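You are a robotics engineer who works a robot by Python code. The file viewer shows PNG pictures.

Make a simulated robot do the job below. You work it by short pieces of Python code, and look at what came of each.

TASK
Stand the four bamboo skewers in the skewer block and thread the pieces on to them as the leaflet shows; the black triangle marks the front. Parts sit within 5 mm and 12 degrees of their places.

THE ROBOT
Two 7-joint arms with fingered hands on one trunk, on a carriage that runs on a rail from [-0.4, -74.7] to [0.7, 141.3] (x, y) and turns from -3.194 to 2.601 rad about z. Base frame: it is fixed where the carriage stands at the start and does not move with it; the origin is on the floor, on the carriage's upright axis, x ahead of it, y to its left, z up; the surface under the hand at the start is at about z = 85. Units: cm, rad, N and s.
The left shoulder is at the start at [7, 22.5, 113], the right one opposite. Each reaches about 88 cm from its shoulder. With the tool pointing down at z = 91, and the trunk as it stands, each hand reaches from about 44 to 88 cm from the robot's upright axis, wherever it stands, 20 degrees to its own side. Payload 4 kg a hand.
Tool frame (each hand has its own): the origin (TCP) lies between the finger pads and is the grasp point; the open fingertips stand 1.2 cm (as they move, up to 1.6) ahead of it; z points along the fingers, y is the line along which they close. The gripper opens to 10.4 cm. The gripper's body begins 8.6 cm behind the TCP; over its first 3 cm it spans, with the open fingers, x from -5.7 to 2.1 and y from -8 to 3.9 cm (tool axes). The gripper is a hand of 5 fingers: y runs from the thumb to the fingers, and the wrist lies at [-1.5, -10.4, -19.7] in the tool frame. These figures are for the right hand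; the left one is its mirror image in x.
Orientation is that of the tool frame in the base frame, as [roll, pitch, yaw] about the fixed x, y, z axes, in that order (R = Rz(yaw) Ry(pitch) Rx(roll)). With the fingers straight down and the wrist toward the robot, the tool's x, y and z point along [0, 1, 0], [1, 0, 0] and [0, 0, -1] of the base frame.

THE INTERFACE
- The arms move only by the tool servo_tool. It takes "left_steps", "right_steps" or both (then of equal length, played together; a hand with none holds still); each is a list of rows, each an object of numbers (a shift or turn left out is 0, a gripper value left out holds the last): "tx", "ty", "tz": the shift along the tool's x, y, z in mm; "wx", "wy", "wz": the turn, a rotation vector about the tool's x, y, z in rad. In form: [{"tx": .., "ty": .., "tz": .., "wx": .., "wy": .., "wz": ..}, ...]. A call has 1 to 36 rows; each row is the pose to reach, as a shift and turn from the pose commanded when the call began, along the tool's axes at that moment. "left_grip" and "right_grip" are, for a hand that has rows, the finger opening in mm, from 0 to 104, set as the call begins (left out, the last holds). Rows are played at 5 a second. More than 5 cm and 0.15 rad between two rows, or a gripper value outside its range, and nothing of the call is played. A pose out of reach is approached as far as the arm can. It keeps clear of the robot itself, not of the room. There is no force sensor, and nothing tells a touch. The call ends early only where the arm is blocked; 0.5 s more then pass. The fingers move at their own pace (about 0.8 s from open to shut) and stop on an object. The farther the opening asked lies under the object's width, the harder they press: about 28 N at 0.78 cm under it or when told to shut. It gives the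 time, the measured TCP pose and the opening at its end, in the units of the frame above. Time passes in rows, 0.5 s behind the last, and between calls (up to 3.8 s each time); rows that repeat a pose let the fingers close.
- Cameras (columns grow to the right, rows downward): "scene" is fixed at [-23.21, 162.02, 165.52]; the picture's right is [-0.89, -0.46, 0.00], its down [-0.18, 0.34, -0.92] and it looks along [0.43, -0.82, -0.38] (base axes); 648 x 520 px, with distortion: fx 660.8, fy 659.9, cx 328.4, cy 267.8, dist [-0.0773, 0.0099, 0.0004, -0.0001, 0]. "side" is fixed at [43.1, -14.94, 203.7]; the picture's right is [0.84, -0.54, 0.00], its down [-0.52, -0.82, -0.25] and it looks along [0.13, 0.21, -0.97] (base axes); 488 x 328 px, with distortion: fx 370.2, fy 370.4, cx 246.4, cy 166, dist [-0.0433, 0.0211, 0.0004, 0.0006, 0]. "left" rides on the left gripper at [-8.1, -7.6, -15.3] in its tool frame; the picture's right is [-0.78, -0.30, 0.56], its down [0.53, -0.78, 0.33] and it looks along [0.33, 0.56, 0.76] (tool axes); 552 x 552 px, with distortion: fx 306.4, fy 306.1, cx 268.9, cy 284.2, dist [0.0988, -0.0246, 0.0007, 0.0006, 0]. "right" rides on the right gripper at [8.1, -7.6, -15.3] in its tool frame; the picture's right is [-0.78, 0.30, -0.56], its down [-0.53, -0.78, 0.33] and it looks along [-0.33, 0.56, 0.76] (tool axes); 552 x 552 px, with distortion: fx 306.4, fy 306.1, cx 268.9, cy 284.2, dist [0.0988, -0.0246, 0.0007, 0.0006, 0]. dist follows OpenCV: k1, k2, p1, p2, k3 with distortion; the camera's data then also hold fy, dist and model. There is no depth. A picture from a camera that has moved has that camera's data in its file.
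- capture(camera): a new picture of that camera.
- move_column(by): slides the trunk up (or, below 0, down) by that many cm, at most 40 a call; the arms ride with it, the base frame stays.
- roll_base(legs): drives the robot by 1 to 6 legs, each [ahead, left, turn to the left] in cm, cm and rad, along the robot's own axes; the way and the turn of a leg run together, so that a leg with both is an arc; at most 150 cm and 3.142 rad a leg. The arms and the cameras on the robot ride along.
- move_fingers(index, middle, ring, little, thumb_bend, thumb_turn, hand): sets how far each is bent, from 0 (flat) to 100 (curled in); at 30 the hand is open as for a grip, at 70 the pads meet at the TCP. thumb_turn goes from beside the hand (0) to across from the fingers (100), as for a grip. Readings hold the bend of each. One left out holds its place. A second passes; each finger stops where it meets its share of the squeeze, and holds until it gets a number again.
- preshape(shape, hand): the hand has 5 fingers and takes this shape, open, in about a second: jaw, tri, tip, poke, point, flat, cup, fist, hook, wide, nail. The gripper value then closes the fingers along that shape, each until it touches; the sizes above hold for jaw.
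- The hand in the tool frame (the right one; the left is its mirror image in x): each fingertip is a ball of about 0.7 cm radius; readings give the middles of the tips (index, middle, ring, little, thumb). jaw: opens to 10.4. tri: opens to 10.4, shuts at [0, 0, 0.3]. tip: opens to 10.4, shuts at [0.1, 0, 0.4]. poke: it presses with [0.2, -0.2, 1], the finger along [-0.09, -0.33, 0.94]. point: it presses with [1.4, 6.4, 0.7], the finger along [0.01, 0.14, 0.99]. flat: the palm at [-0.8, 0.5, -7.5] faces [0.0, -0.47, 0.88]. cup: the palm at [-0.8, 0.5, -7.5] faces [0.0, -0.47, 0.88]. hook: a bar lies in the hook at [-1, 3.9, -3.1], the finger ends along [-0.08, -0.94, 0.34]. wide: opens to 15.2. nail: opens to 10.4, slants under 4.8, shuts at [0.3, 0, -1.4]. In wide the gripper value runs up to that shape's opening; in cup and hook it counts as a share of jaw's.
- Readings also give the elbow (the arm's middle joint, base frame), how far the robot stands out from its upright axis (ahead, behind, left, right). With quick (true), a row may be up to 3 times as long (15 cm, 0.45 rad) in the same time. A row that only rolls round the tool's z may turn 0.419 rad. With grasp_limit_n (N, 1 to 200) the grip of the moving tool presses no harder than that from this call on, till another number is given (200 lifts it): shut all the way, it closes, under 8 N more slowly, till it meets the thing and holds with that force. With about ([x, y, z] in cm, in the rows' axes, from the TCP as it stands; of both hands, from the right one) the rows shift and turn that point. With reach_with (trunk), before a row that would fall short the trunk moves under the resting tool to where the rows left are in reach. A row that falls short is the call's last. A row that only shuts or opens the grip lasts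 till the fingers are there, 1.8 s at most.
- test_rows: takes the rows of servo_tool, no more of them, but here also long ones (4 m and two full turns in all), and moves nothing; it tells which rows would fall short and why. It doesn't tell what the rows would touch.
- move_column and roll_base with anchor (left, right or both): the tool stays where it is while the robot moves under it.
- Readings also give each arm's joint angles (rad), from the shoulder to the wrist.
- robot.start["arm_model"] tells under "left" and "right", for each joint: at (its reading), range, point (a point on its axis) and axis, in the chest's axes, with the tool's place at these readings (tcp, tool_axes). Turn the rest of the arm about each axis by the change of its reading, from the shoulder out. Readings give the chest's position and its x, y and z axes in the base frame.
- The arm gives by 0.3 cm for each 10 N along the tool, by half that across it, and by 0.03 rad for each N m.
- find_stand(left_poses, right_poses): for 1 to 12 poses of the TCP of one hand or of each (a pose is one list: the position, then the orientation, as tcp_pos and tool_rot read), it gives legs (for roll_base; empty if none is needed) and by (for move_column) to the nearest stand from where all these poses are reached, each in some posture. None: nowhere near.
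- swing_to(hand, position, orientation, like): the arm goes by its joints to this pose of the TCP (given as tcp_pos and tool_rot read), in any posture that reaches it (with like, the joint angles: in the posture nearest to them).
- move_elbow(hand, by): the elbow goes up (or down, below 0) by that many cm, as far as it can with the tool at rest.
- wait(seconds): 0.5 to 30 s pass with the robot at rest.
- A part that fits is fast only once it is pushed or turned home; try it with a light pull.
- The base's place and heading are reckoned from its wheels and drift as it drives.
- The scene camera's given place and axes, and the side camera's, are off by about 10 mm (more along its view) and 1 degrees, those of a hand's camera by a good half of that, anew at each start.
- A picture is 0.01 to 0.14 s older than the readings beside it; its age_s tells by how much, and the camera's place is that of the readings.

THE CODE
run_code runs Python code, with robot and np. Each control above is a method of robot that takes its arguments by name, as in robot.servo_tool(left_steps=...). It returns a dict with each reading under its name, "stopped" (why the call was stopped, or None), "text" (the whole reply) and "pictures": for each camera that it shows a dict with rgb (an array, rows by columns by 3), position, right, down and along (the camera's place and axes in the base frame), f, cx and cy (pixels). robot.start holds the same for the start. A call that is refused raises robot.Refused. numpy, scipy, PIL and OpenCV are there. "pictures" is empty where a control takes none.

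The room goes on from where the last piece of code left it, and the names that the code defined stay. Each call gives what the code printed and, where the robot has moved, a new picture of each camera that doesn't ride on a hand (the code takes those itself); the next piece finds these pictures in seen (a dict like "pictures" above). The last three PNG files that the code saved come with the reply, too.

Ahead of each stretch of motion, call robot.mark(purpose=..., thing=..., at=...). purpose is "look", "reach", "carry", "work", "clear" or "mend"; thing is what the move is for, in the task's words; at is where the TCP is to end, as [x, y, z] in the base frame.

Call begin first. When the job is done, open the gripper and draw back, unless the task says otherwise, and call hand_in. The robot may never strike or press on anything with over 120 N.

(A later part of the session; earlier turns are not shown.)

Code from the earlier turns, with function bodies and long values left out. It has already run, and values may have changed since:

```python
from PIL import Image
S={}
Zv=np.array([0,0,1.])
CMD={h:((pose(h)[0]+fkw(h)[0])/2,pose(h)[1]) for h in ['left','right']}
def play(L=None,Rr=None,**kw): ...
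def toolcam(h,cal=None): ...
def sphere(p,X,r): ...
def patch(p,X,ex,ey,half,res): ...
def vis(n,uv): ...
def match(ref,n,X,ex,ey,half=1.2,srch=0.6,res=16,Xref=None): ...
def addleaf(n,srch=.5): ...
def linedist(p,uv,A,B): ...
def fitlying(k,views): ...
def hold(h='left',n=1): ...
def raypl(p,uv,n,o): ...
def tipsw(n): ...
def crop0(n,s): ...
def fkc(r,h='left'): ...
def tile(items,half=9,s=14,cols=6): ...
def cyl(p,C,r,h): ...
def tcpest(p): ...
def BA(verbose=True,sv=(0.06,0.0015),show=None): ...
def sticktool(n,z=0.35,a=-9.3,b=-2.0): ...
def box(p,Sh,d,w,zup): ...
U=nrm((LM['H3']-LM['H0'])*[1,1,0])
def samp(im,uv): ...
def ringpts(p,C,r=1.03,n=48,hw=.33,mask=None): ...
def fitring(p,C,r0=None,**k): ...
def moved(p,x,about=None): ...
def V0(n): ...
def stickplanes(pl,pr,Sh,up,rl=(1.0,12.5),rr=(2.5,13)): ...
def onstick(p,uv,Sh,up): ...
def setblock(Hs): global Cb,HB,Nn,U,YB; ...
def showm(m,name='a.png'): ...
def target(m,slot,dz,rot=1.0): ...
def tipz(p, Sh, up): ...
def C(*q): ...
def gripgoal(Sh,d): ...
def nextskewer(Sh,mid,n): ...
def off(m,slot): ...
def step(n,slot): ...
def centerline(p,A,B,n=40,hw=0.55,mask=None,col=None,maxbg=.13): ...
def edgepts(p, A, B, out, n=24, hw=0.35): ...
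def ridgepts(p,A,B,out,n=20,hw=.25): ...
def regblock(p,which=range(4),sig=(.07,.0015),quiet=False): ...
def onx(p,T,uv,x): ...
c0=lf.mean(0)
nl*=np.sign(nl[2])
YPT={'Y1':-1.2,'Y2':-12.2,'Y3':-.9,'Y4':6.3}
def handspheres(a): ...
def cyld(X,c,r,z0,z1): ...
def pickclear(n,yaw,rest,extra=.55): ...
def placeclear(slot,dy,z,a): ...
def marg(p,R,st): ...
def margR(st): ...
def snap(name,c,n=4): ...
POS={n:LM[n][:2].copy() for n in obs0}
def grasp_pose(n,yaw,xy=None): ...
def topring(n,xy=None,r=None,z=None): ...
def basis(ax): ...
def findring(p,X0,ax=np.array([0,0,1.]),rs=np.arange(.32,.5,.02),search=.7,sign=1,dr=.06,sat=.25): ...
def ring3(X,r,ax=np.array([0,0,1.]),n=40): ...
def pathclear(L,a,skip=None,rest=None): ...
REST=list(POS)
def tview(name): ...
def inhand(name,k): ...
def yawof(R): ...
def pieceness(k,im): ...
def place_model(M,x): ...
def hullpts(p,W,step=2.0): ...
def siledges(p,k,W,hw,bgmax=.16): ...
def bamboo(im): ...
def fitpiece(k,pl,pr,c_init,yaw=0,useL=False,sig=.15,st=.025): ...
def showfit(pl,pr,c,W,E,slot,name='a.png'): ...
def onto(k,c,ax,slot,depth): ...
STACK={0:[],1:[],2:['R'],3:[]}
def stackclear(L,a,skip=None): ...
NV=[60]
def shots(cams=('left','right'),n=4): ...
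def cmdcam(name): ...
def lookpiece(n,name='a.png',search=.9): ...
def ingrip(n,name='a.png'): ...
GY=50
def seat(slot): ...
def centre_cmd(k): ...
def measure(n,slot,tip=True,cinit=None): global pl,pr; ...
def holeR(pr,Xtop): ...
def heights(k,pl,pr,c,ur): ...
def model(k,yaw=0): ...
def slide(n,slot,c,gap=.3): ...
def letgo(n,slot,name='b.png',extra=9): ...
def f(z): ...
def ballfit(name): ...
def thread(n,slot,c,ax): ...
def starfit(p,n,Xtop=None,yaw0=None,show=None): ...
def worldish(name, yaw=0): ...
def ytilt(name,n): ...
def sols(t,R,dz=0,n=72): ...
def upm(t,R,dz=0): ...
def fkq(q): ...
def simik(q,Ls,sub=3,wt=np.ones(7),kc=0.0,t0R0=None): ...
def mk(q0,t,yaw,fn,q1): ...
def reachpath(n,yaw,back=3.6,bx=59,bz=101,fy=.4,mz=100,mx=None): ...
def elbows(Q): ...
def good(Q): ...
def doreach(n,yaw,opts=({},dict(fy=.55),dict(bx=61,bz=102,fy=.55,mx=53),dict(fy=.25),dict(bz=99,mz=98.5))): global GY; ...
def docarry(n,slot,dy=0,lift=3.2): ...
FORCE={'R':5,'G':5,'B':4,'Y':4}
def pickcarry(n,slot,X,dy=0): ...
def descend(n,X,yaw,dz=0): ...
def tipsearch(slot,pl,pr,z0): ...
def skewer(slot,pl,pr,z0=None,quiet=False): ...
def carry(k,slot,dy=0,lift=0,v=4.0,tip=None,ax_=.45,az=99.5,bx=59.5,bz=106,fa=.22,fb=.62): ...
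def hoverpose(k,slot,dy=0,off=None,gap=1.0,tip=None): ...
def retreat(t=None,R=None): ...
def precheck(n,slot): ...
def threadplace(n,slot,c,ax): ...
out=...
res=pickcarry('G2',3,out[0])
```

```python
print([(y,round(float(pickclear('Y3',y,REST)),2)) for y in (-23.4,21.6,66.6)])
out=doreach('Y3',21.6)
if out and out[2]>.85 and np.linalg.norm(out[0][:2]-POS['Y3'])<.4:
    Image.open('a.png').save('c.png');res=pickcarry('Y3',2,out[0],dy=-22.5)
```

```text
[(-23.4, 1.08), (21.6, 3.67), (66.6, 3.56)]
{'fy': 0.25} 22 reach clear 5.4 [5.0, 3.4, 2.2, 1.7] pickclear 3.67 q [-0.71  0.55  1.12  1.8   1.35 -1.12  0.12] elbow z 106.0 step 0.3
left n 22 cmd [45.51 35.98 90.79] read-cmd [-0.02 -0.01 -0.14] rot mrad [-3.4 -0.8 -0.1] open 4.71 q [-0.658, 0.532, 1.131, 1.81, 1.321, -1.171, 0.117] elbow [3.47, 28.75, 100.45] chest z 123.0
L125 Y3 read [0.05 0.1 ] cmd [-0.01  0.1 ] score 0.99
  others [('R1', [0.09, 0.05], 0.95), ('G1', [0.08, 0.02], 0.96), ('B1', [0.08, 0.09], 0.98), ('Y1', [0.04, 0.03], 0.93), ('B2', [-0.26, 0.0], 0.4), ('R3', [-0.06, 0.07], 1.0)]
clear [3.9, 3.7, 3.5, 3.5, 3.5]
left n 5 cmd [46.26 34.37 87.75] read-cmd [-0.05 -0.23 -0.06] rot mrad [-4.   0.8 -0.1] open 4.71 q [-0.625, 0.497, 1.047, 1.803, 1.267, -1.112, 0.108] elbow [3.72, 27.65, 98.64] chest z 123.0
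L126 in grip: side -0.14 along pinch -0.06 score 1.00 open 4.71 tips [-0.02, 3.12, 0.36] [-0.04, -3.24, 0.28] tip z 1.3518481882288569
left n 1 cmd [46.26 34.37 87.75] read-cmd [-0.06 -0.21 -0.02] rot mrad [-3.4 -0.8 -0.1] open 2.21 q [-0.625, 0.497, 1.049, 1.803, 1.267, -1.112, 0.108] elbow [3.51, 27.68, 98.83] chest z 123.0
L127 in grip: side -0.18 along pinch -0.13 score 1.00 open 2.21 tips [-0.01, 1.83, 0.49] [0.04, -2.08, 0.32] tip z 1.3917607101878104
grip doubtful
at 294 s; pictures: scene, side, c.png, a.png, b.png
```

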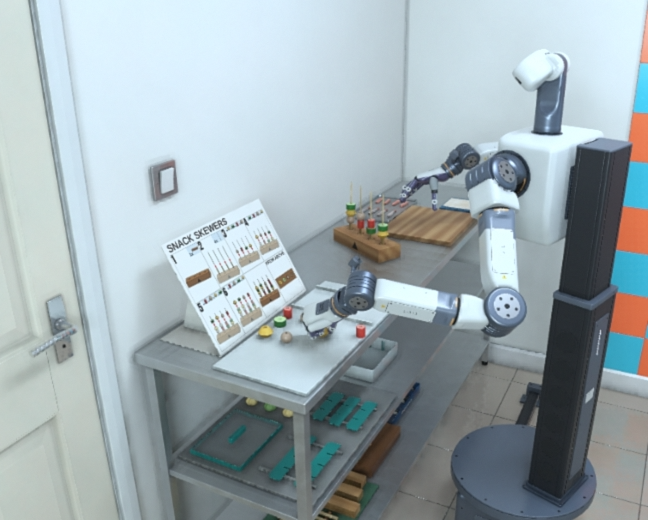

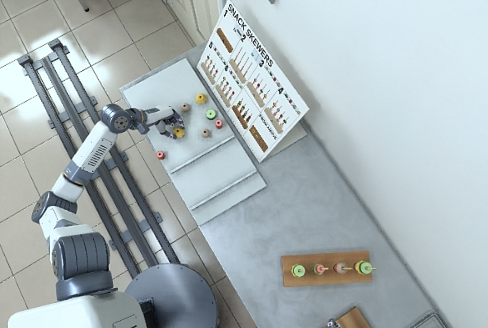

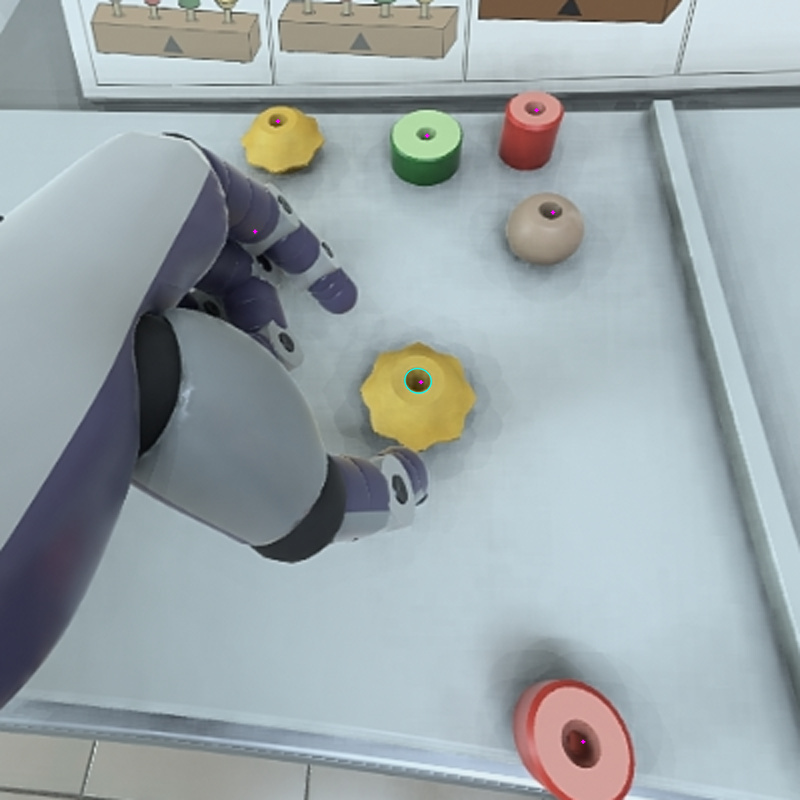

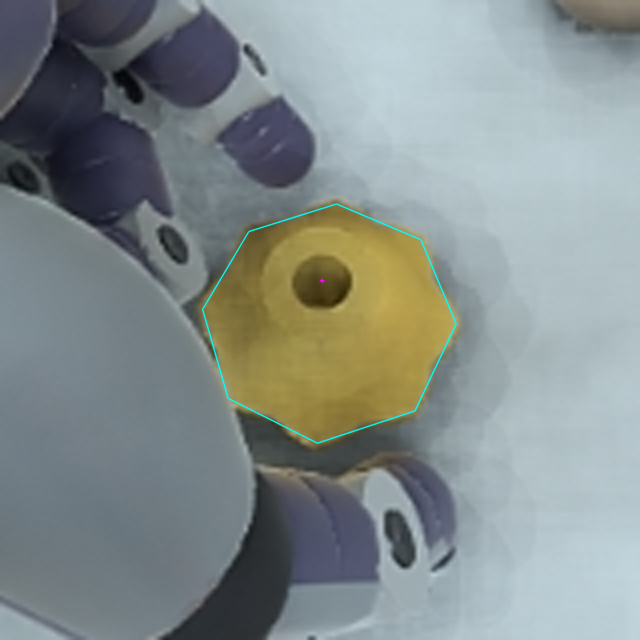

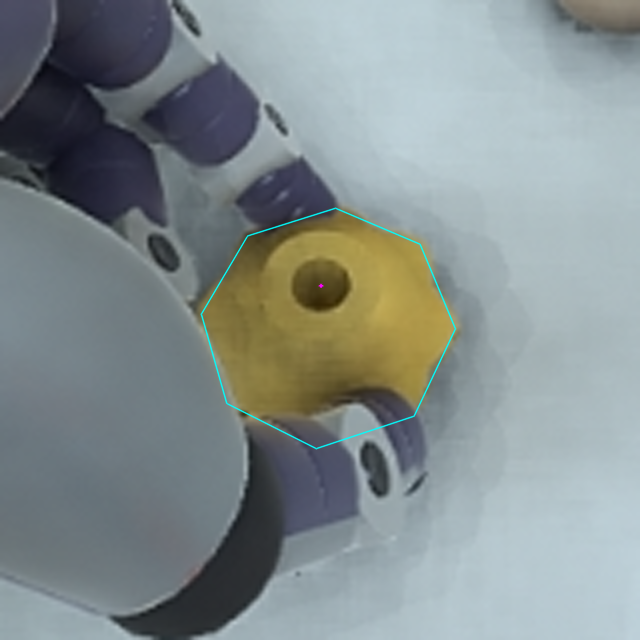

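```python
TD={'R':3.4,'G':4.35,'B':3.67,'Y':3.95}
def finishpick(n,slot,dy=0):
    if n[0]=='Y':
        l,y=ytilt('L%d'%NV[0],n);YPT[n]=y;dy=dy-((y-GY+dy+22.5)%45-22.5);print('dy',dy)
    if not docarry(n,slot,dy): return None
    return measure(n,slot)
def pickcarry(n,slot,X,dy=0):
    k=n[0];g=descend(n,X,GY)
    if not(abs(g[0]+.05)<.2 and abs(g[1])<.35 and g[2]>.85): print('off centre');return None
    play(hold(),left_grip=0,grasp_limit_n=FORCE[k]);g=ingrip(n,'b.png');td=S['left_fingertips'][0][1]-S['left_fingertips'][4][1]
    if not(abs(g[0]+.05)<.24 and abs(g[1])<.35 and g[2]>.85 and abs(td-TD[k])<.3): print('grip doubtful');return None
    return finishpick(n,slot,dy)
print([(dy,placeclear(2,dy,seat(2)+1.6,2.75)) for dy in (-22.5,22.5)])
res=finishpick('Y3',2,-22.5)
```

```text
[(-22.5, [np.float64(2.8), np.float64(1.6), np.float64(1.1)]), (22.5, [np.float64(0.4), np.float64(1.6), np.float64(2.7)])]
L127 lean along pinch, side (deg) [-1.6  0.7] yaw -0.6 scale 0.983 78 1.95
dy -22.78778004479588
{'az': 97, 'bz': 101, 'fa': 0.12, 'fb': 0.45} 21 clear [3.8, 4.9, 5.7, 5.8, 7.4] 3.0 piece [5.5, 5.4, 5.0, 5.2, 6.7, 8.1, 9.0] q [ 1.18  0.35 -0.61  1.13  1.34 -1.44  0.08] maxq2 1.12 elbow z 107.0
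left n 21 cmd [ 66.6  -26.57 109.41] read-cmd [-0.05 -0.1   0.33] rot mrad [-6.5  0.5 -5.3] open 2.14 q [1.18, 0.344, -0.597, 1.122, 1.339, -1.442, 0.075] elbow [45.91, 6.32, 111.84] chest z 123.02
L128 in grip: side -0.18 along -0.17 score 0.90 open 2.14 reg [ 0.02 -0.15 -0.19] [ 0.05 -0.04 -0.01]
 tip 2 [ 64.81 -29.41 106.78] off U,N [-0.04 -0.02] vs search [0.02 0.02] [(18, 0.03, 0.01), (40, 0.06, -0.01)]
 piece [ 66.34 -26.63 109.24] lean U,N deg [-0.5  2.2] edges [50] grow [-0.03  0.3 ] rms px 0.42 hole 0.9 [-0.1 -0.3]
  vs cmd [-0.05  0.04  0.16]
at 299 s; pictures: scene, side, a.png
```

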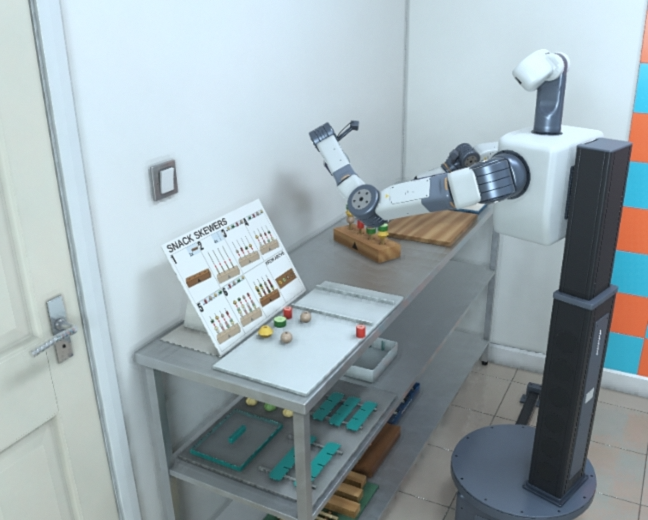

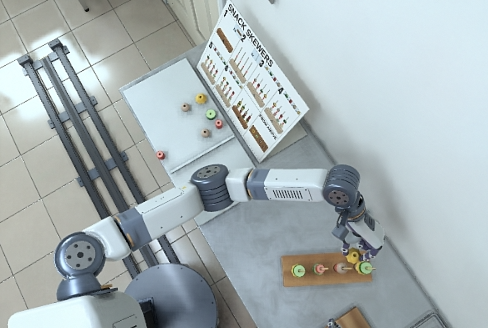

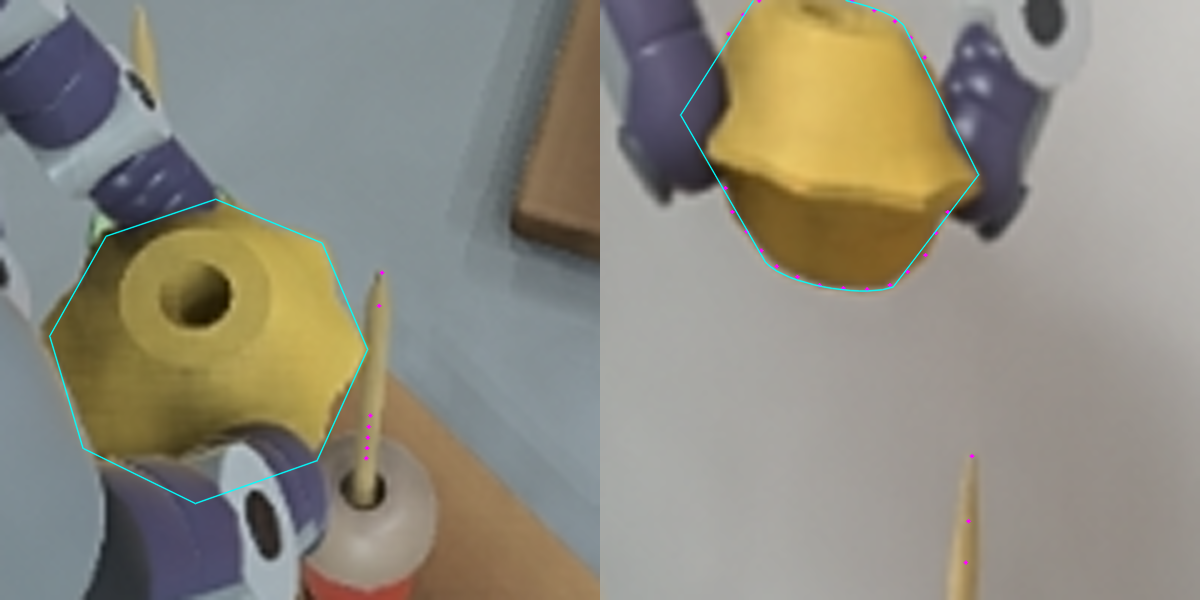

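```python
if threadplace('Y3',2,*res):
    print([(y,round(float(pickclear('B2',y,REST)),2)) for y in range(0,70,10)])
    out=doreach('B2',32)
```

```text
retreat [0.3, 0.5, 1.8, 3.1, 3.6] [0.9, 1.5, 3.0, 4.3, 4.7] True
left n 10 cmd [ 65.09 -29.29 105.35] read-cmd [ 0.07 -0.08  0.23] rot mrad [-6.5  0.5 -5.3] open 2.07 q [1.107, 0.305, -0.621, 1.15, 1.293, -1.367, 0.089] elbow [45.19, 5.06, 109.49] chest z 123.02
L129 in grip: side -0.22 along -0.14 score 0.99 open 2.07 reg [-0.   -0.07  0.03] [ 0.07 -0.04 -0.01]
 piece [ 65.01 -29.44 105.08] lean U,N deg [0.8 0.5] edges [40] grow [0.08 0.3 ] rms px 0.45 hole 0.99 [-0.   0.1]
  vs cmd [ 0.13 -0.04  0.06]
  shift [ 0.18 -0.08 -0.1 ] to tip 0.2
slide clear 1.1 [1.1] [np.float64(2.6), np.float64(1.6), np.float64(1.0)]
left n 5 cmd [ 64.94 -29.27  98.95] read-cmd [ 0.03 -0.12  0.28] rot mrad [-6.5  0.5 -5.3] open 1.93 q [1.002, 0.305, -0.627, 1.138, 1.272, -1.286, 0.014] elbow [43.55, 5.35, 106.54] chest z 123.02
left n 6 cmd [ 67.83 -23.71 100.95] read-cmd [0.01 0.01 0.33] rot mrad [-11.8  -1.1   0.7] open 4.16 q [1.042, 0.379, -0.571, 1.082, 1.337, -1.363, -0.077] elbow [44.41, 7.67, 108.15] chest z 123.02
[(0, 0.57), (10, 0.83), (20, 1.18), (30, 1.51), (40, 1.9), (50, 2.34), (60, 2.81)]
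{'fy': 0.25} 23 reach clear 5.1 [4.9, 3.4, 2.4, 1.9] pickclear 1.59 q [-0.55  0.69  1.08  1.57  1.21 -1.09  0.23] elbow z 106.0 step 0.21
left n 23 cmd [51.5  42.57 90.74] read-cmd [ 0.02 -0.13 -0.19] rot mrad [-7.7 -5.4 -1. ] open 4.04 q [-0.557, 0.691, 1.066, 1.564, 1.234, -1.072, 0.225] elbow [8.85, 31.7, 101.27] chest z 123.08
L132 B2 read [0.08 0.06] cmd [0.08 0.07] score 1.0
  others [('R1', [0.09, 0.04], 0.99), ('G1', [0.09, 0.06], 0.99), ('B1', [0.06, 0.07], 1.0), ('Y1', [0.03, 0.05], 0.97)]
at 310 s; pictures: scene, side, b.png, a.png
```

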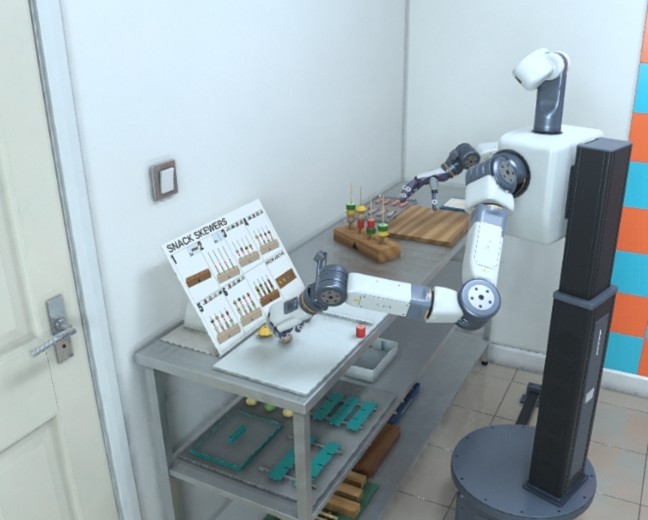

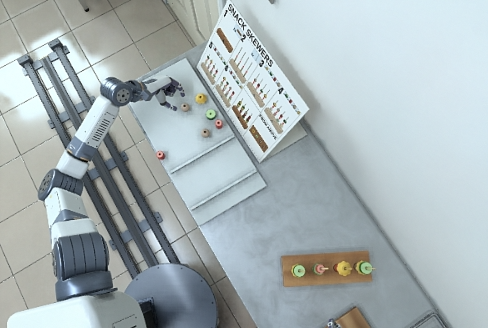

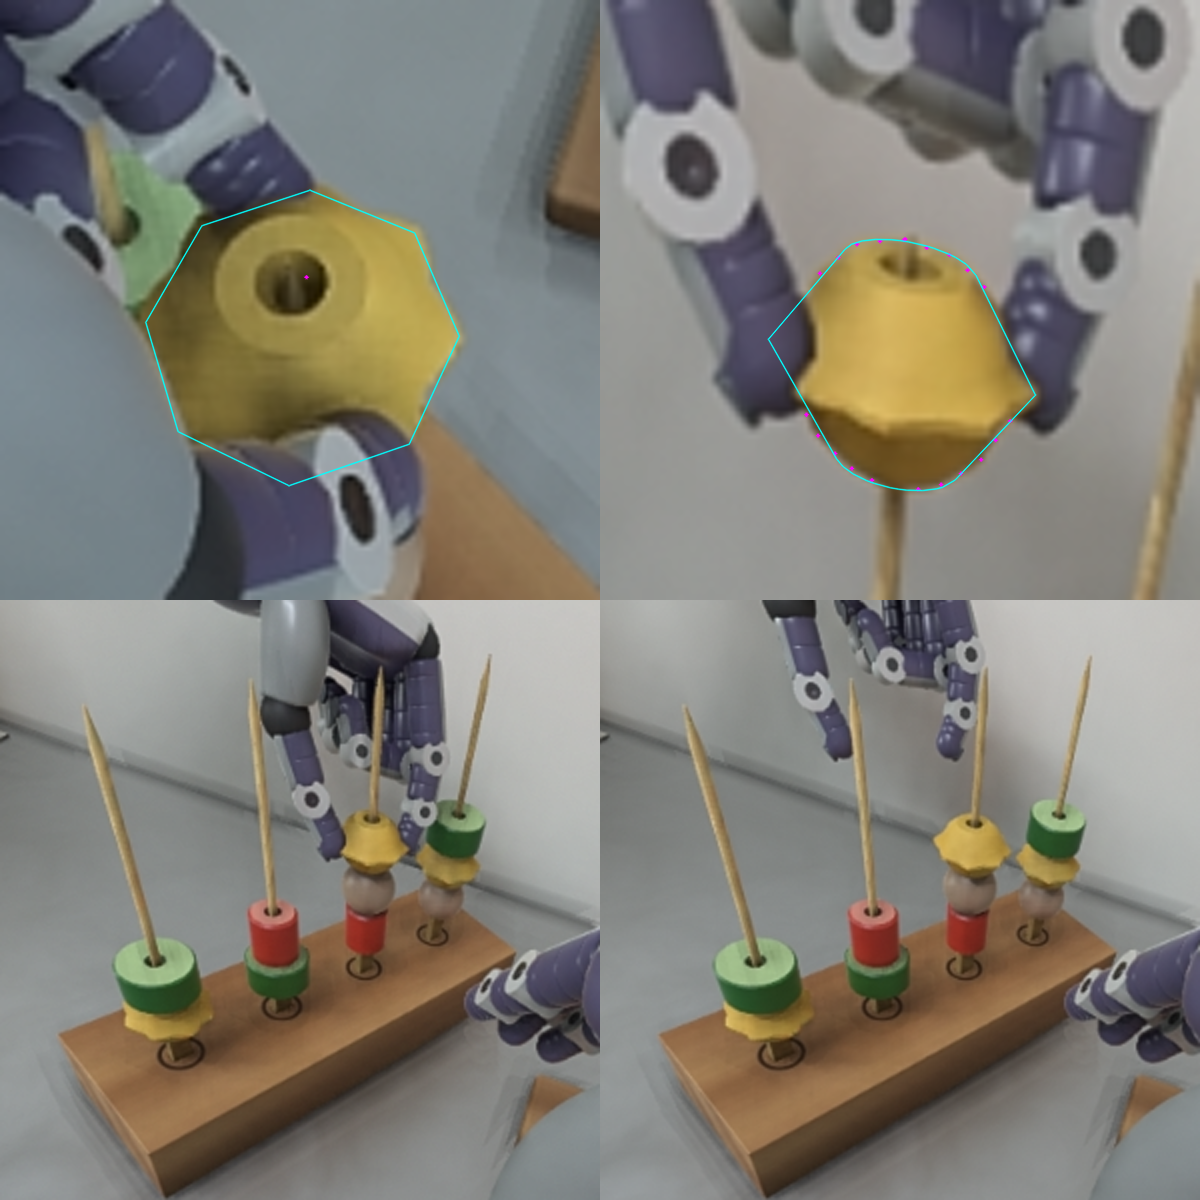

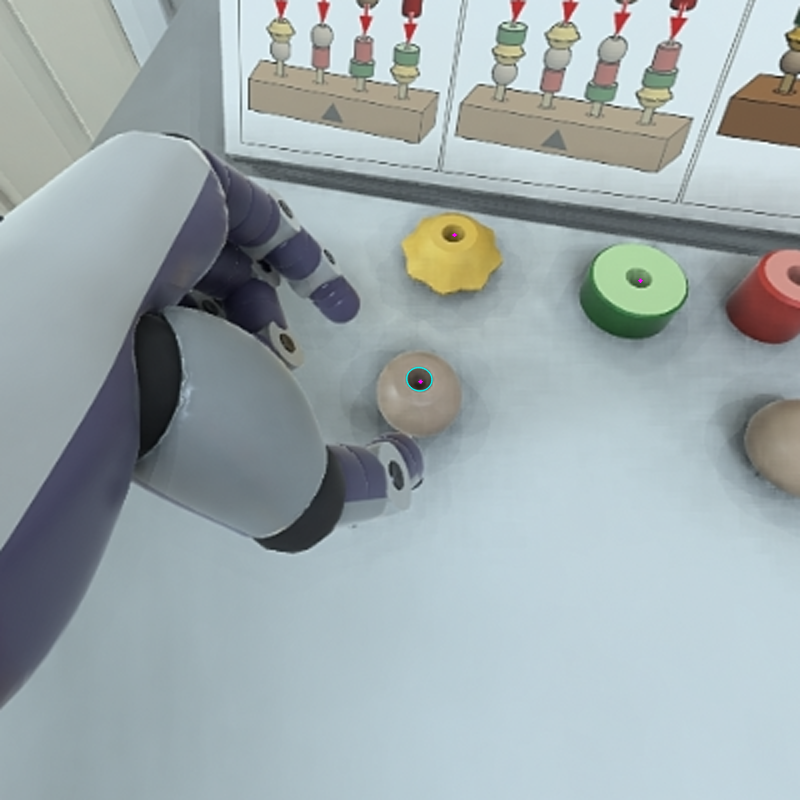

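```python
res=pickcarry('B2',1,out[0])
```

```text
clear [3.0, 2.4, 1.9, 1.5, 1.4]
left n 5 cmd [52.54 41.16 87.73] read-cmd [-0.05 -0.18 -0.18] rot mrad [-3.9 -4.  -2.5] open 4.04 q [-0.513, 0.667, 0.981, 1.548, 1.189, -1.011, 0.229] elbow [9.23, 30.25, 100.42] chest z 123.08
L133 in grip: side -0.10 along pinch -0.09 score 1.00 open 4.04 tips [0.03, 2.73, 0.42] [-0.01, -2.8, 0.31] tip z 1.212153259626021
left n 1 cmd [52.54 41.16 87.73] read-cmd [-0.04 -0.18 -0.16] rot mrad [-3.9 -4.  -2.5] open 2.49 q [-0.513, 0.667, 0.983, 1.548, 1.189, -1.011, 0.229] elbow [9.23, 30.25, 100.42] chest z 123.08
L134 in grip: side -0.12 along pinch 0.17 score 1.00 open 2.49 tips [-0.04, 1.84, 0.24] [0.0, -1.85, 0.31] tip z 1.232153259626017
{'az': 97, 'bz': 101, 'fa': 0.12, 'fb': 0.45} 21 clear [1.8, 2.4, 3.8, 6.1, 7.3] 3.4 piece [2.6, 2.7, 3.7, 5.9, 6.6, 7.4, 8.5] q [ 0.96  0.52 -0.57  1.71  1.06 -1.41  0.73] maxq2 1.08 elbow z 102.0
left n 21 cmd [ 61.26 -23.61 109.36] read-cmd [ 0.08 -0.01  0.18] rot mrad [-2.7 -2.  -0.1] open 2.1 q [0.977, 0.532, -0.585, 1.709, 1.07, -1.4, 0.737] elbow [42.81, 13.19, 107.77] chest z 122.82
L135 in grip: side -0.13 along 0.13 score 0.99 open 2.1 reg [ 0.05 -0.15 -0.  ] [ 0.05 -0.04 -0.01]
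 tip 1 [ 59.8  -26.1  106.78] off U,N [-0.01  0.45] vs search [-0.01  0.  ] [(40, 0.06, -0.02), (40, 0.03, -0.0)]
 piece [ 61.29 -23.81 109.17] lean U,N deg [ 2.6 -0.1] edges [46] grow [0.47 0.3 ] rms px 0.3 hole 0.99 [-0.  1.]
  vs cmd [ 0.19 -0.02  0.14]
at 317 s; pictures: scene, side, b.png, a.png
```

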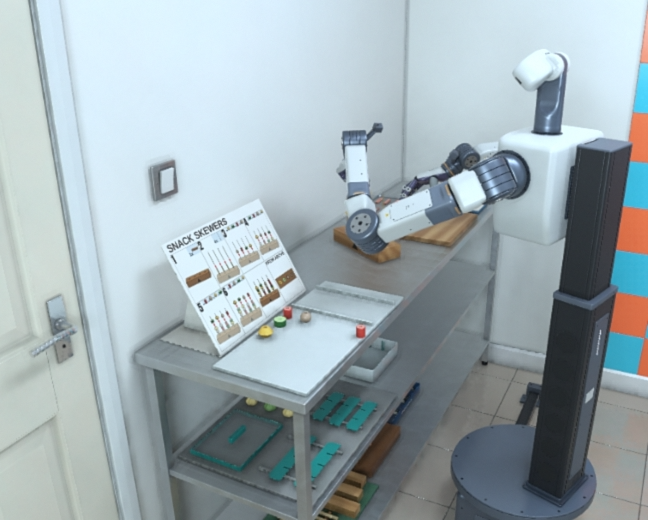

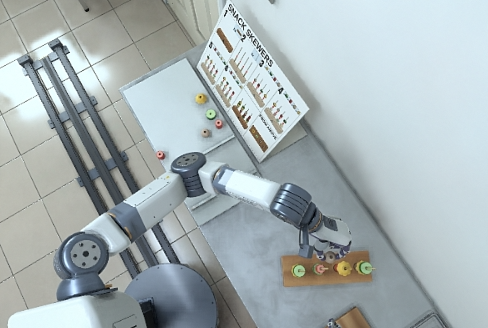

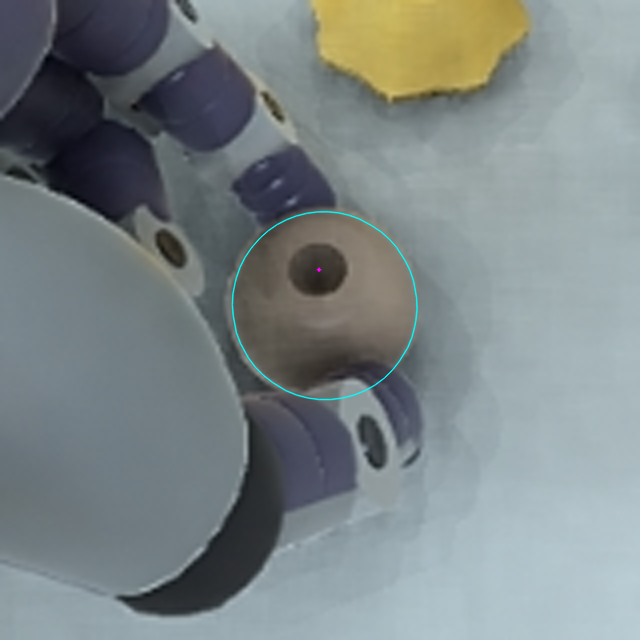

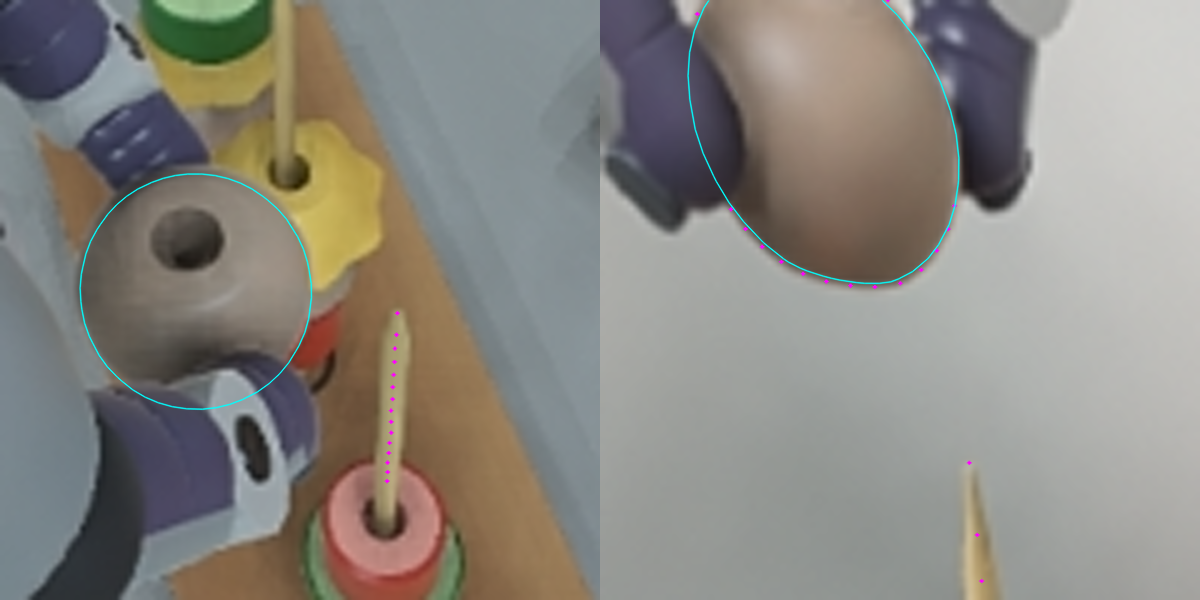

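```python
c,ax=res
if threadplace('B2',1,c+U*.05,Zv):
    keep=CMD['left'];q0=S['left_joint angles']
    for yaw in (-10,5,20,35):
        CMD['left']=keep;t,R=grasp_pose('R3',yaw);L=reachpath('R3',yaw);Q=simik(q0,L+[(t,R)]);CMD['left']=(t,R)
        Q2=simik(Q[-1],carry('R',0,lift=3.2,az=97,bz=101,fa=.12,fb=.45));print(yaw,Q[-1].round(2),np.abs(np.diff(Q,axis=0)).max().round(2),elbows(Q)[-1].round(0),'carry maxq2',Q2[:,1].max().round(2),np.abs(np.diff(Q2,axis=0)).max().round(2))
    CMD['left']=keep
```

```text
retreat [0.4, 1.3, 2.7, 4.0, 4.6] [1.6, 2.5, 4.0, 5.1, 5.6] True
left n 10 cmd [ 59.73 -25.87 105.42] read-cmd [ 0.06 -0.03  0.13] rot mrad [-3.2  1.2 -0.6] open 2.1 q [0.902, 0.501, -0.628, 1.742, 0.99, -1.337, 0.771] elbow [41.72, 12.61, 105.22] chest z 122.82
L136 in grip: side -0.14 along 0.14 score 1.00 open 2.1 reg [ 0.03 -0.18  0.  ] [ 0.06 -0.04 -0.01]
 piece [ 59.73 -26.13 105.18] lean U,N deg [ 2.3 -0.3] edges [37] grow [0.42 0.3 ] rms px 0.27 hole 1.0 [0.  0.7]
  vs cmd [ 0.16 -0.07  0.09]
  shift [-0.07 -0.03 -0.05] to tip 0.08
slide clear 1.5 [0.6] [np.float64(2.0), np.float64(1.6), np.float64(1.9)]
left n 6 cmd [ 59.59 -26.24  98.17] read-cmd [-0.05 -0.1   0.05] rot mrad [-3.2  1.2 -0.6] open 2.1 q [0.77, 0.501, -0.66, 1.712, 0.92, -1.199, 0.717] elbow [39.67, 13.1, 102.13] chest z 122.82
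left n 6 cmd [ 61.82 -20.21 100.17] read-cmd [-0.   -0.07  0.15] rot mrad [-4.5 -1.1 -0.1] open 3.6 q [0.768, 0.618, -0.574, 1.712, 1.063, -1.218, 0.614] elbow [39.22, 17.26, 103.8] chest z 122.82
-10 [-0.74  0.49  1.12  1.78  1.62 -1.42 -0.44] 0.26 [  1.  28. 101.] carry maxq2 1.23 0.2
5 [-0.77  0.37  1.14  1.9   1.52 -1.26 -0.23] 0.27 [ -2.  26. 100.] carry maxq2 1.23 0.22
20 [-0.82  0.27  1.13  2.03  1.36 -1.1   0.03] 0.28 [ -5.  23. 100.] carry maxq2 1.22 0.24
35 [-0.86  0.19  1.09  2.16  1.12 -0.96  0.36] 0.29 [ -7.  21. 101.] carry maxq2 1.17 0.23
at 323 s; pictures: scene, side, a.png, b.png
```

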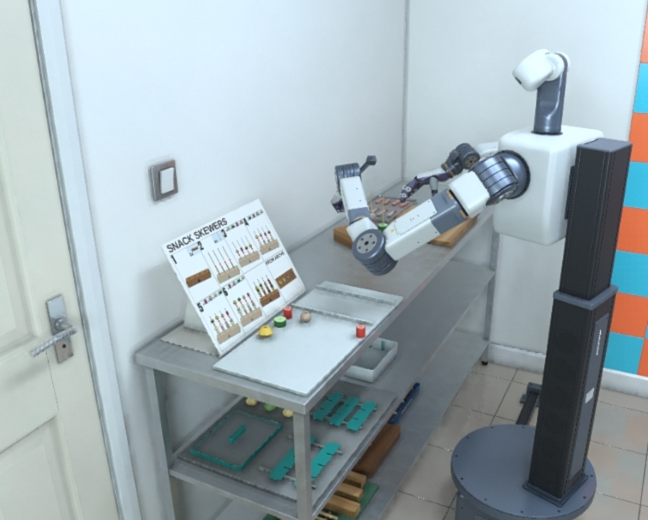

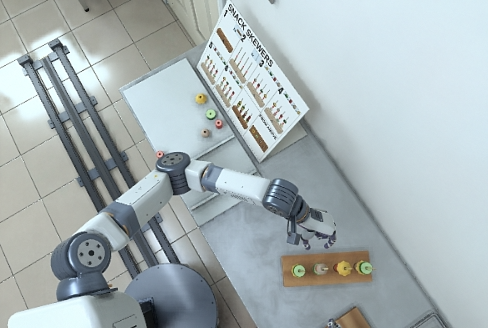

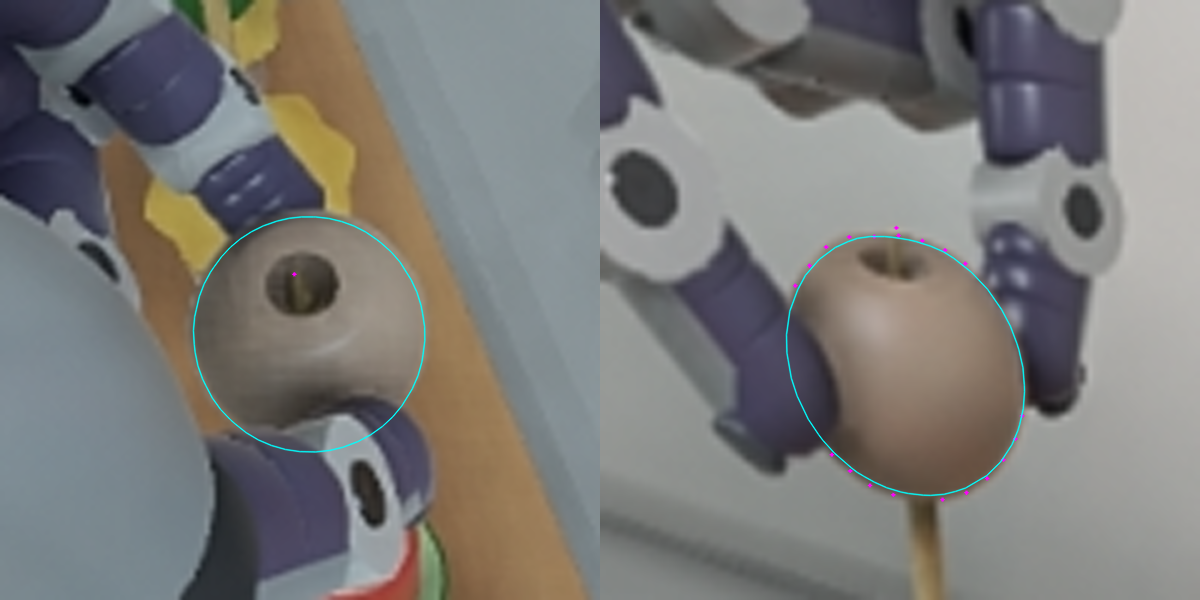

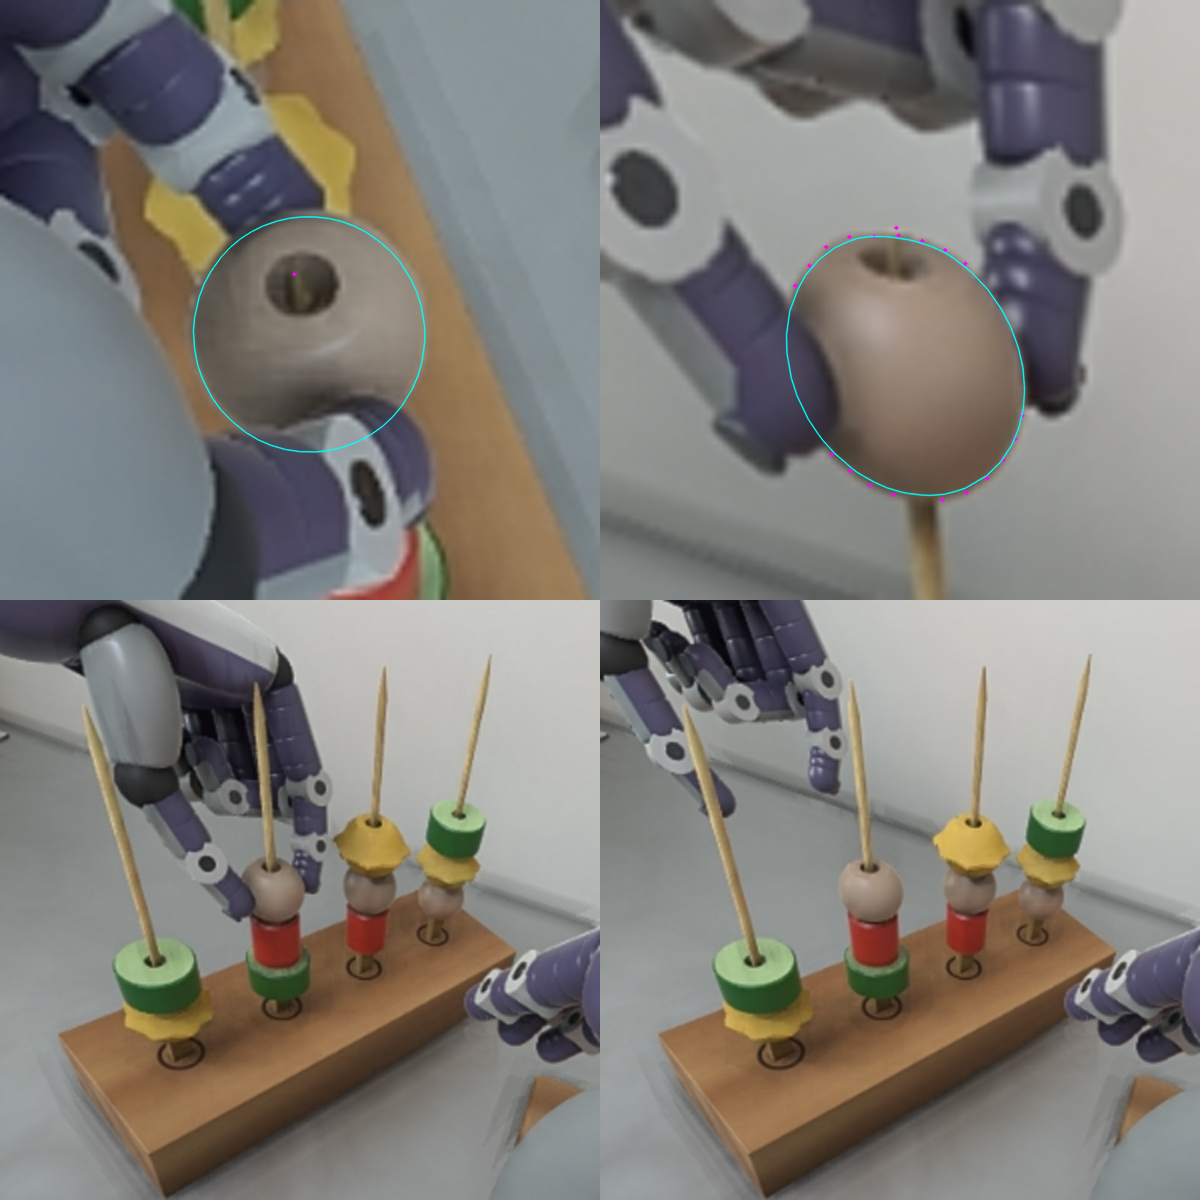

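```python
out=doreach('R3',8)
if out and out[2]>.85 and np.linalg.norm(out[0][:2]-POS['R3'])<.4:
    Image.open('a.png').save('c.png');res=pickcarry('R3',0,out[0])
```

```text
{} 20 reach clear 6.1 [4.9, 3.3, 2.3, 1.9] pickclear 9 q [-0.81  0.4   1.22  1.92  1.55 -1.29 -0.16] elbow z 104.0 step 0.27
left n 20 cmd [37.14 32.32 90.91] read-cmd [ 0.13 -0.15 -0.18] rot mrad [-3.9 -3.7 -1.6] open 3.6 q [-0.812, 0.403, 1.211, 1.918, 1.55, -1.272, -0.161] elbow [-2.15, 26.53, 101.52] chest z 122.86
L139 R3 read [-0.08  0.08] cmd [-0.2   0.09] score 1.0
  others [('R1', [0.03, 0.11], 0.9), ('G1', [0.0, 0.07], 0.9), ('B1', [-0.03, 0.11], 0.93), ('Y1', [-0.08, 0.02], 0.92)]
clear [9.0, 9.0, 9.0, 9.0, 9.0]
left n 5 cmd [37.22 30.69 87.9 ] read-cmd [ 0.29 -0.07 -0.14] rot mrad [-3.9 -3.7 -1.6] open 3.6 q [-0.784, 0.356, 1.134, 1.923, 1.496, -1.223, -0.187] elbow [-2.36, 25.27, 100.09] chest z 122.86
L140 in grip: side -0.02 along pinch -0.16 score 0.99 open 3.6 tips [0.06, 2.52, 0.41] [0.02, -2.65, 0.25] tip z 1.4218251159474136
left n 1 cmd [37.22 30.69 87.9 ] read-cmd [ 0.25 -0.04 -0.14] rot mrad [-3.9 -3.7 -1.6] open 1.9 q [-0.785, 0.356, 1.136, 1.923, 1.496, -1.223, -0.187] elbow [-2.81, 25.32, 100.32] chest z 122.86
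L141 in grip: side 0.00 along pinch 0.12 score 0.99 open 1.9 tips [0.05, 1.65, 0.41] [-0.06, -1.6, 0.34] tip z 1.4218251159474136
{'az': 96.5, 'bz': 100, 'fa': 0.08, 'fb': 0.35} 20 clear [9.0, 9.0, 9.0, 9.0, 8.6] 3.1 piece [9.0, 9.0, 9.0, 9.0, 8.5, 8.7, 9.0] q [ 0.9   0.65 -0.57  1.95  1.1  -1.43  0.87] maxq2 1.18 elbow z 102.0
left n 20 cmd [ 55.71 -21.15 109.53] read-cmd [-0.07 -0.03  0.06] rot mrad [-6.1 -6.1 -2. ] open 1.86 q [0.894, 0.648, -0.565, 1.96, 1.1, -1.417, 0.867] elbow [41.22, 17.27, 106.92] chest z 122.84
L142 in grip: side 0.02 along 0.13 score 0.93 open 1.86 reg [-0.06 -0.03  0.01] [ 0.06 -0.04 -0.01]
 tip 0 [ 54.31 -23.53 106.78] off U,N [-0.04  0.03] vs search [-0.04  0.  ] [(28, 0.04, 0.0), (40, 0.05, -0.0)]
 piece [ 55.45 -21.42 109.23] lean U,N deg [-0.4 -0.8] edges [44] grow [-0.2  0.3] rms px 0.2 hole 0.93 [-0.1  0. ]
  vs cmd [-0.09 -0.08  0.05]
at 335 s; pictures: scene, side, c.png, b.png, a.png
```

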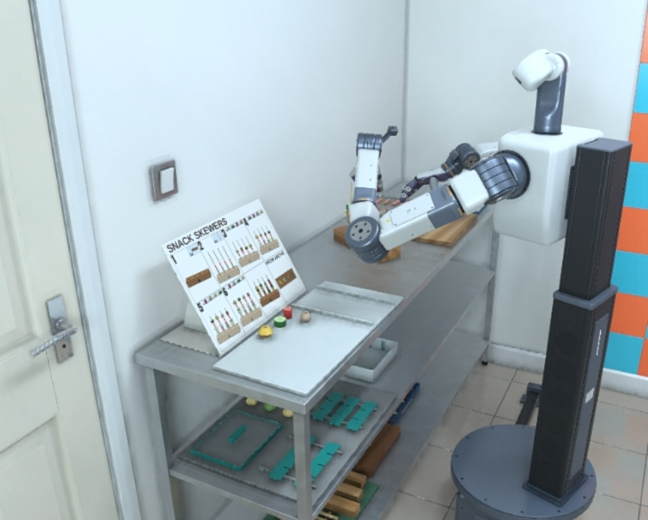

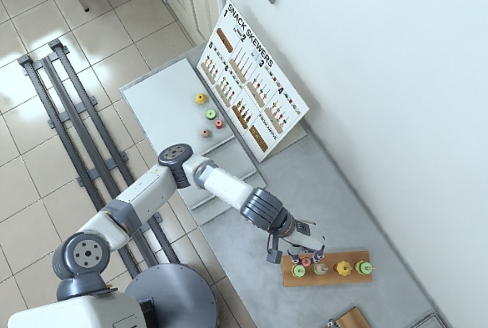

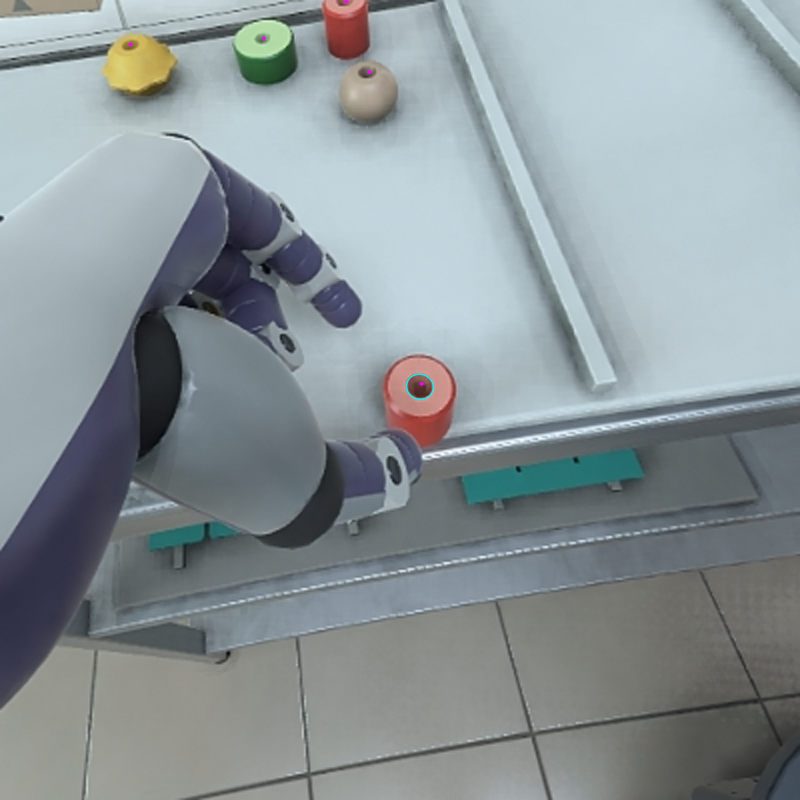

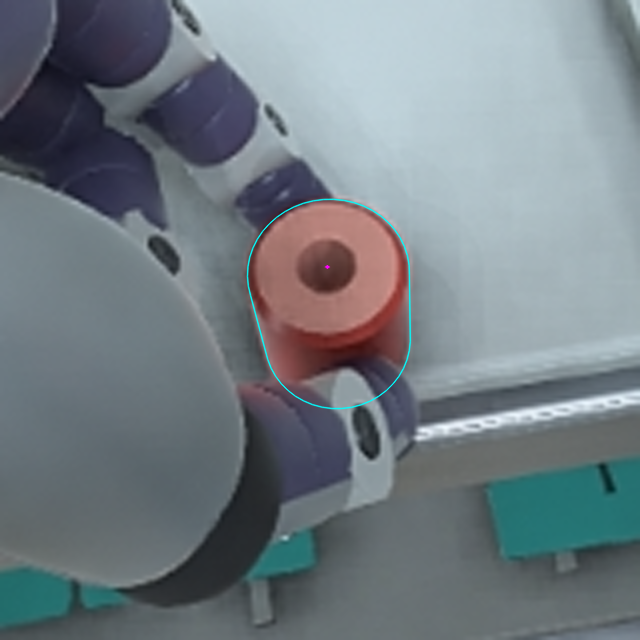

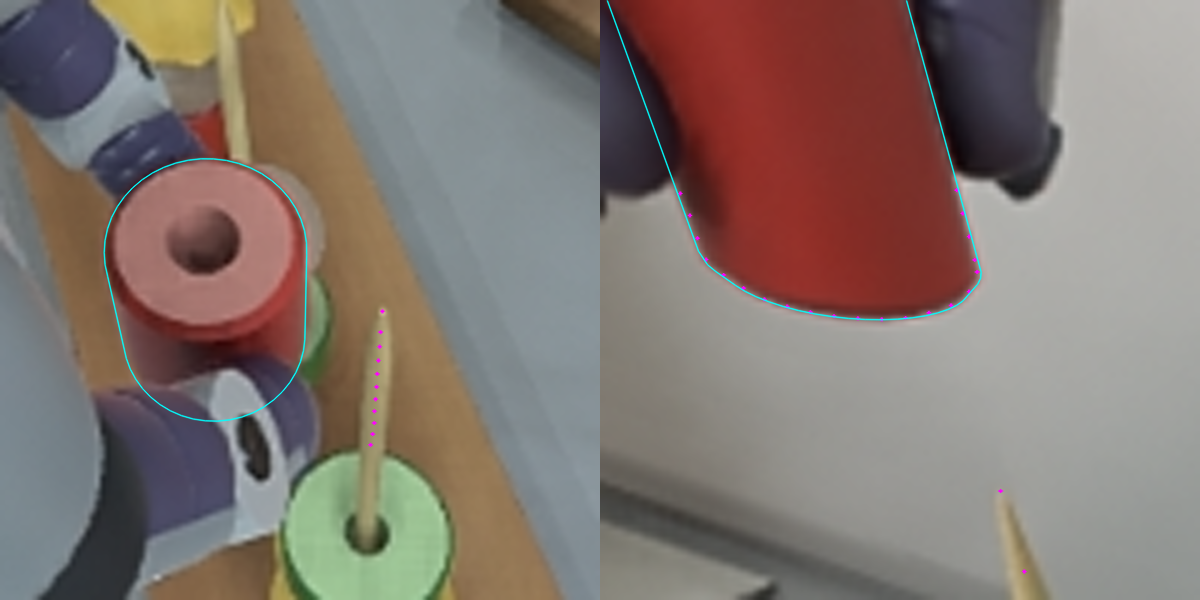

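```python
if threadplace('R3',0,*res):
    print(STACK,REST)
    print([(y,round(float(pickclear('Y1',y,REST)),2)) for y in (-23.7,21.3,66.3)])
    for n,rest in (('G1',['G1','B1','R1']),('B1',['B1','R1']),('R1',['R1'])): print(n,[(y,round(float(pickclear(n,y,rest)),2)) for y in range(-20,70,10)])
    p=V0('L132');X=np.array([[63.5,y,86.5] for y in (28,34,41)]);print(c0,nl,[round(float((x-c0)@nl),2) for x in X])
```

```text
retreat [0.4, 1.4, 2.9, 4.1, 4.6] [1.4, 2.4, 3.9, 5.0, 5.5] True
left n 11 cmd [ 54.54 -23.27 105.38] read-cmd [-0.   -0.1   0.23] rot mrad [-7.9 -5.1 -2. ] open 1.86 q [0.82, 0.614, -0.62, 1.972, 1.002, -1.351, 0.885] elbow [39.96, 16.69, 104.59] chest z 122.84
L143 in grip: side 0.02 along 0.13 score 0.97 open 1.86 reg [-0.04 -0.03  0.01] [ 0.06 -0.03 -0.01]
 piece [ 54.48 -23.56 105.13] lean U,N deg [-0.1 -0.5] edges [32] grow [-0.11  0.3 ] rms px 0.24 hole 0.97 [-0.1  0. ]
  vs cmd [ 0.1  -0.1   0.11]
  shift [ 0.19 -0.02  0.05] to tip 0.18
slide clear 1.4 [1.1] [np.float64(1.6), np.float64(2.0)]
left n 6 cmd [ 54.39 -23.29  98.12] read-cmd [-0.03 -0.01  0.06] rot mrad [-6.1 -6.1 -2. ] open 1.86 q [0.67, 0.627, -0.656, 1.943, 0.915, -1.199, 0.824] elbow [37.42, 17.69, 102.15] chest z 122.84
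left n 6 cmd [ 56.62 -17.26 100.12] read-cmd [ 0.23 -0.02  0.15] rot mrad [-7.9 -5.1 -4. ] open 3.24 q [0.653, 0.766, -0.555, 1.939, 1.089, -1.187, 0.712] elbow [36.47, 22.15, 103.86] chest z 122.84
{0: ['Y', 'G', 'R'], 1: ['G', 'R', 'B'], 2: ['R', 'B', 'Y'], 3: ['B', 'Y', 'G']} ['R1', 'G1', 'B1', 'Y1']
[(-23.7, 1.77), (21.3, 1.99), (66.3, 1.89)]
G1 [(-20, 1.91), (-10, 2.02), (0, 1.97), (10, 2.0), (20, 2.1), (30, 2.05), (40, 1.68), (50, 1.39), (60, 0.99)]
B1 [(-20, 0.22), (-10, 0.15), (0, 0.28), (10, 0.58), (20, 0.96), (30, 1.29), (40, 1.68), (50, 2.12), (60, 2.58)]
R1 [(-20, 1.7), (-10, 2.15), (0, 2.11), (10, 2.13), (20, 2.22), (30, 2.37), (40, 2.58), (50, 2.84), (60, 3.15)]
[70.36 27.08 97.17] [-0.86  0.    0.5 ] [0.57, 0.6, 0.63]
at 341 s; pictures: scene, side, a.png, b.png
```

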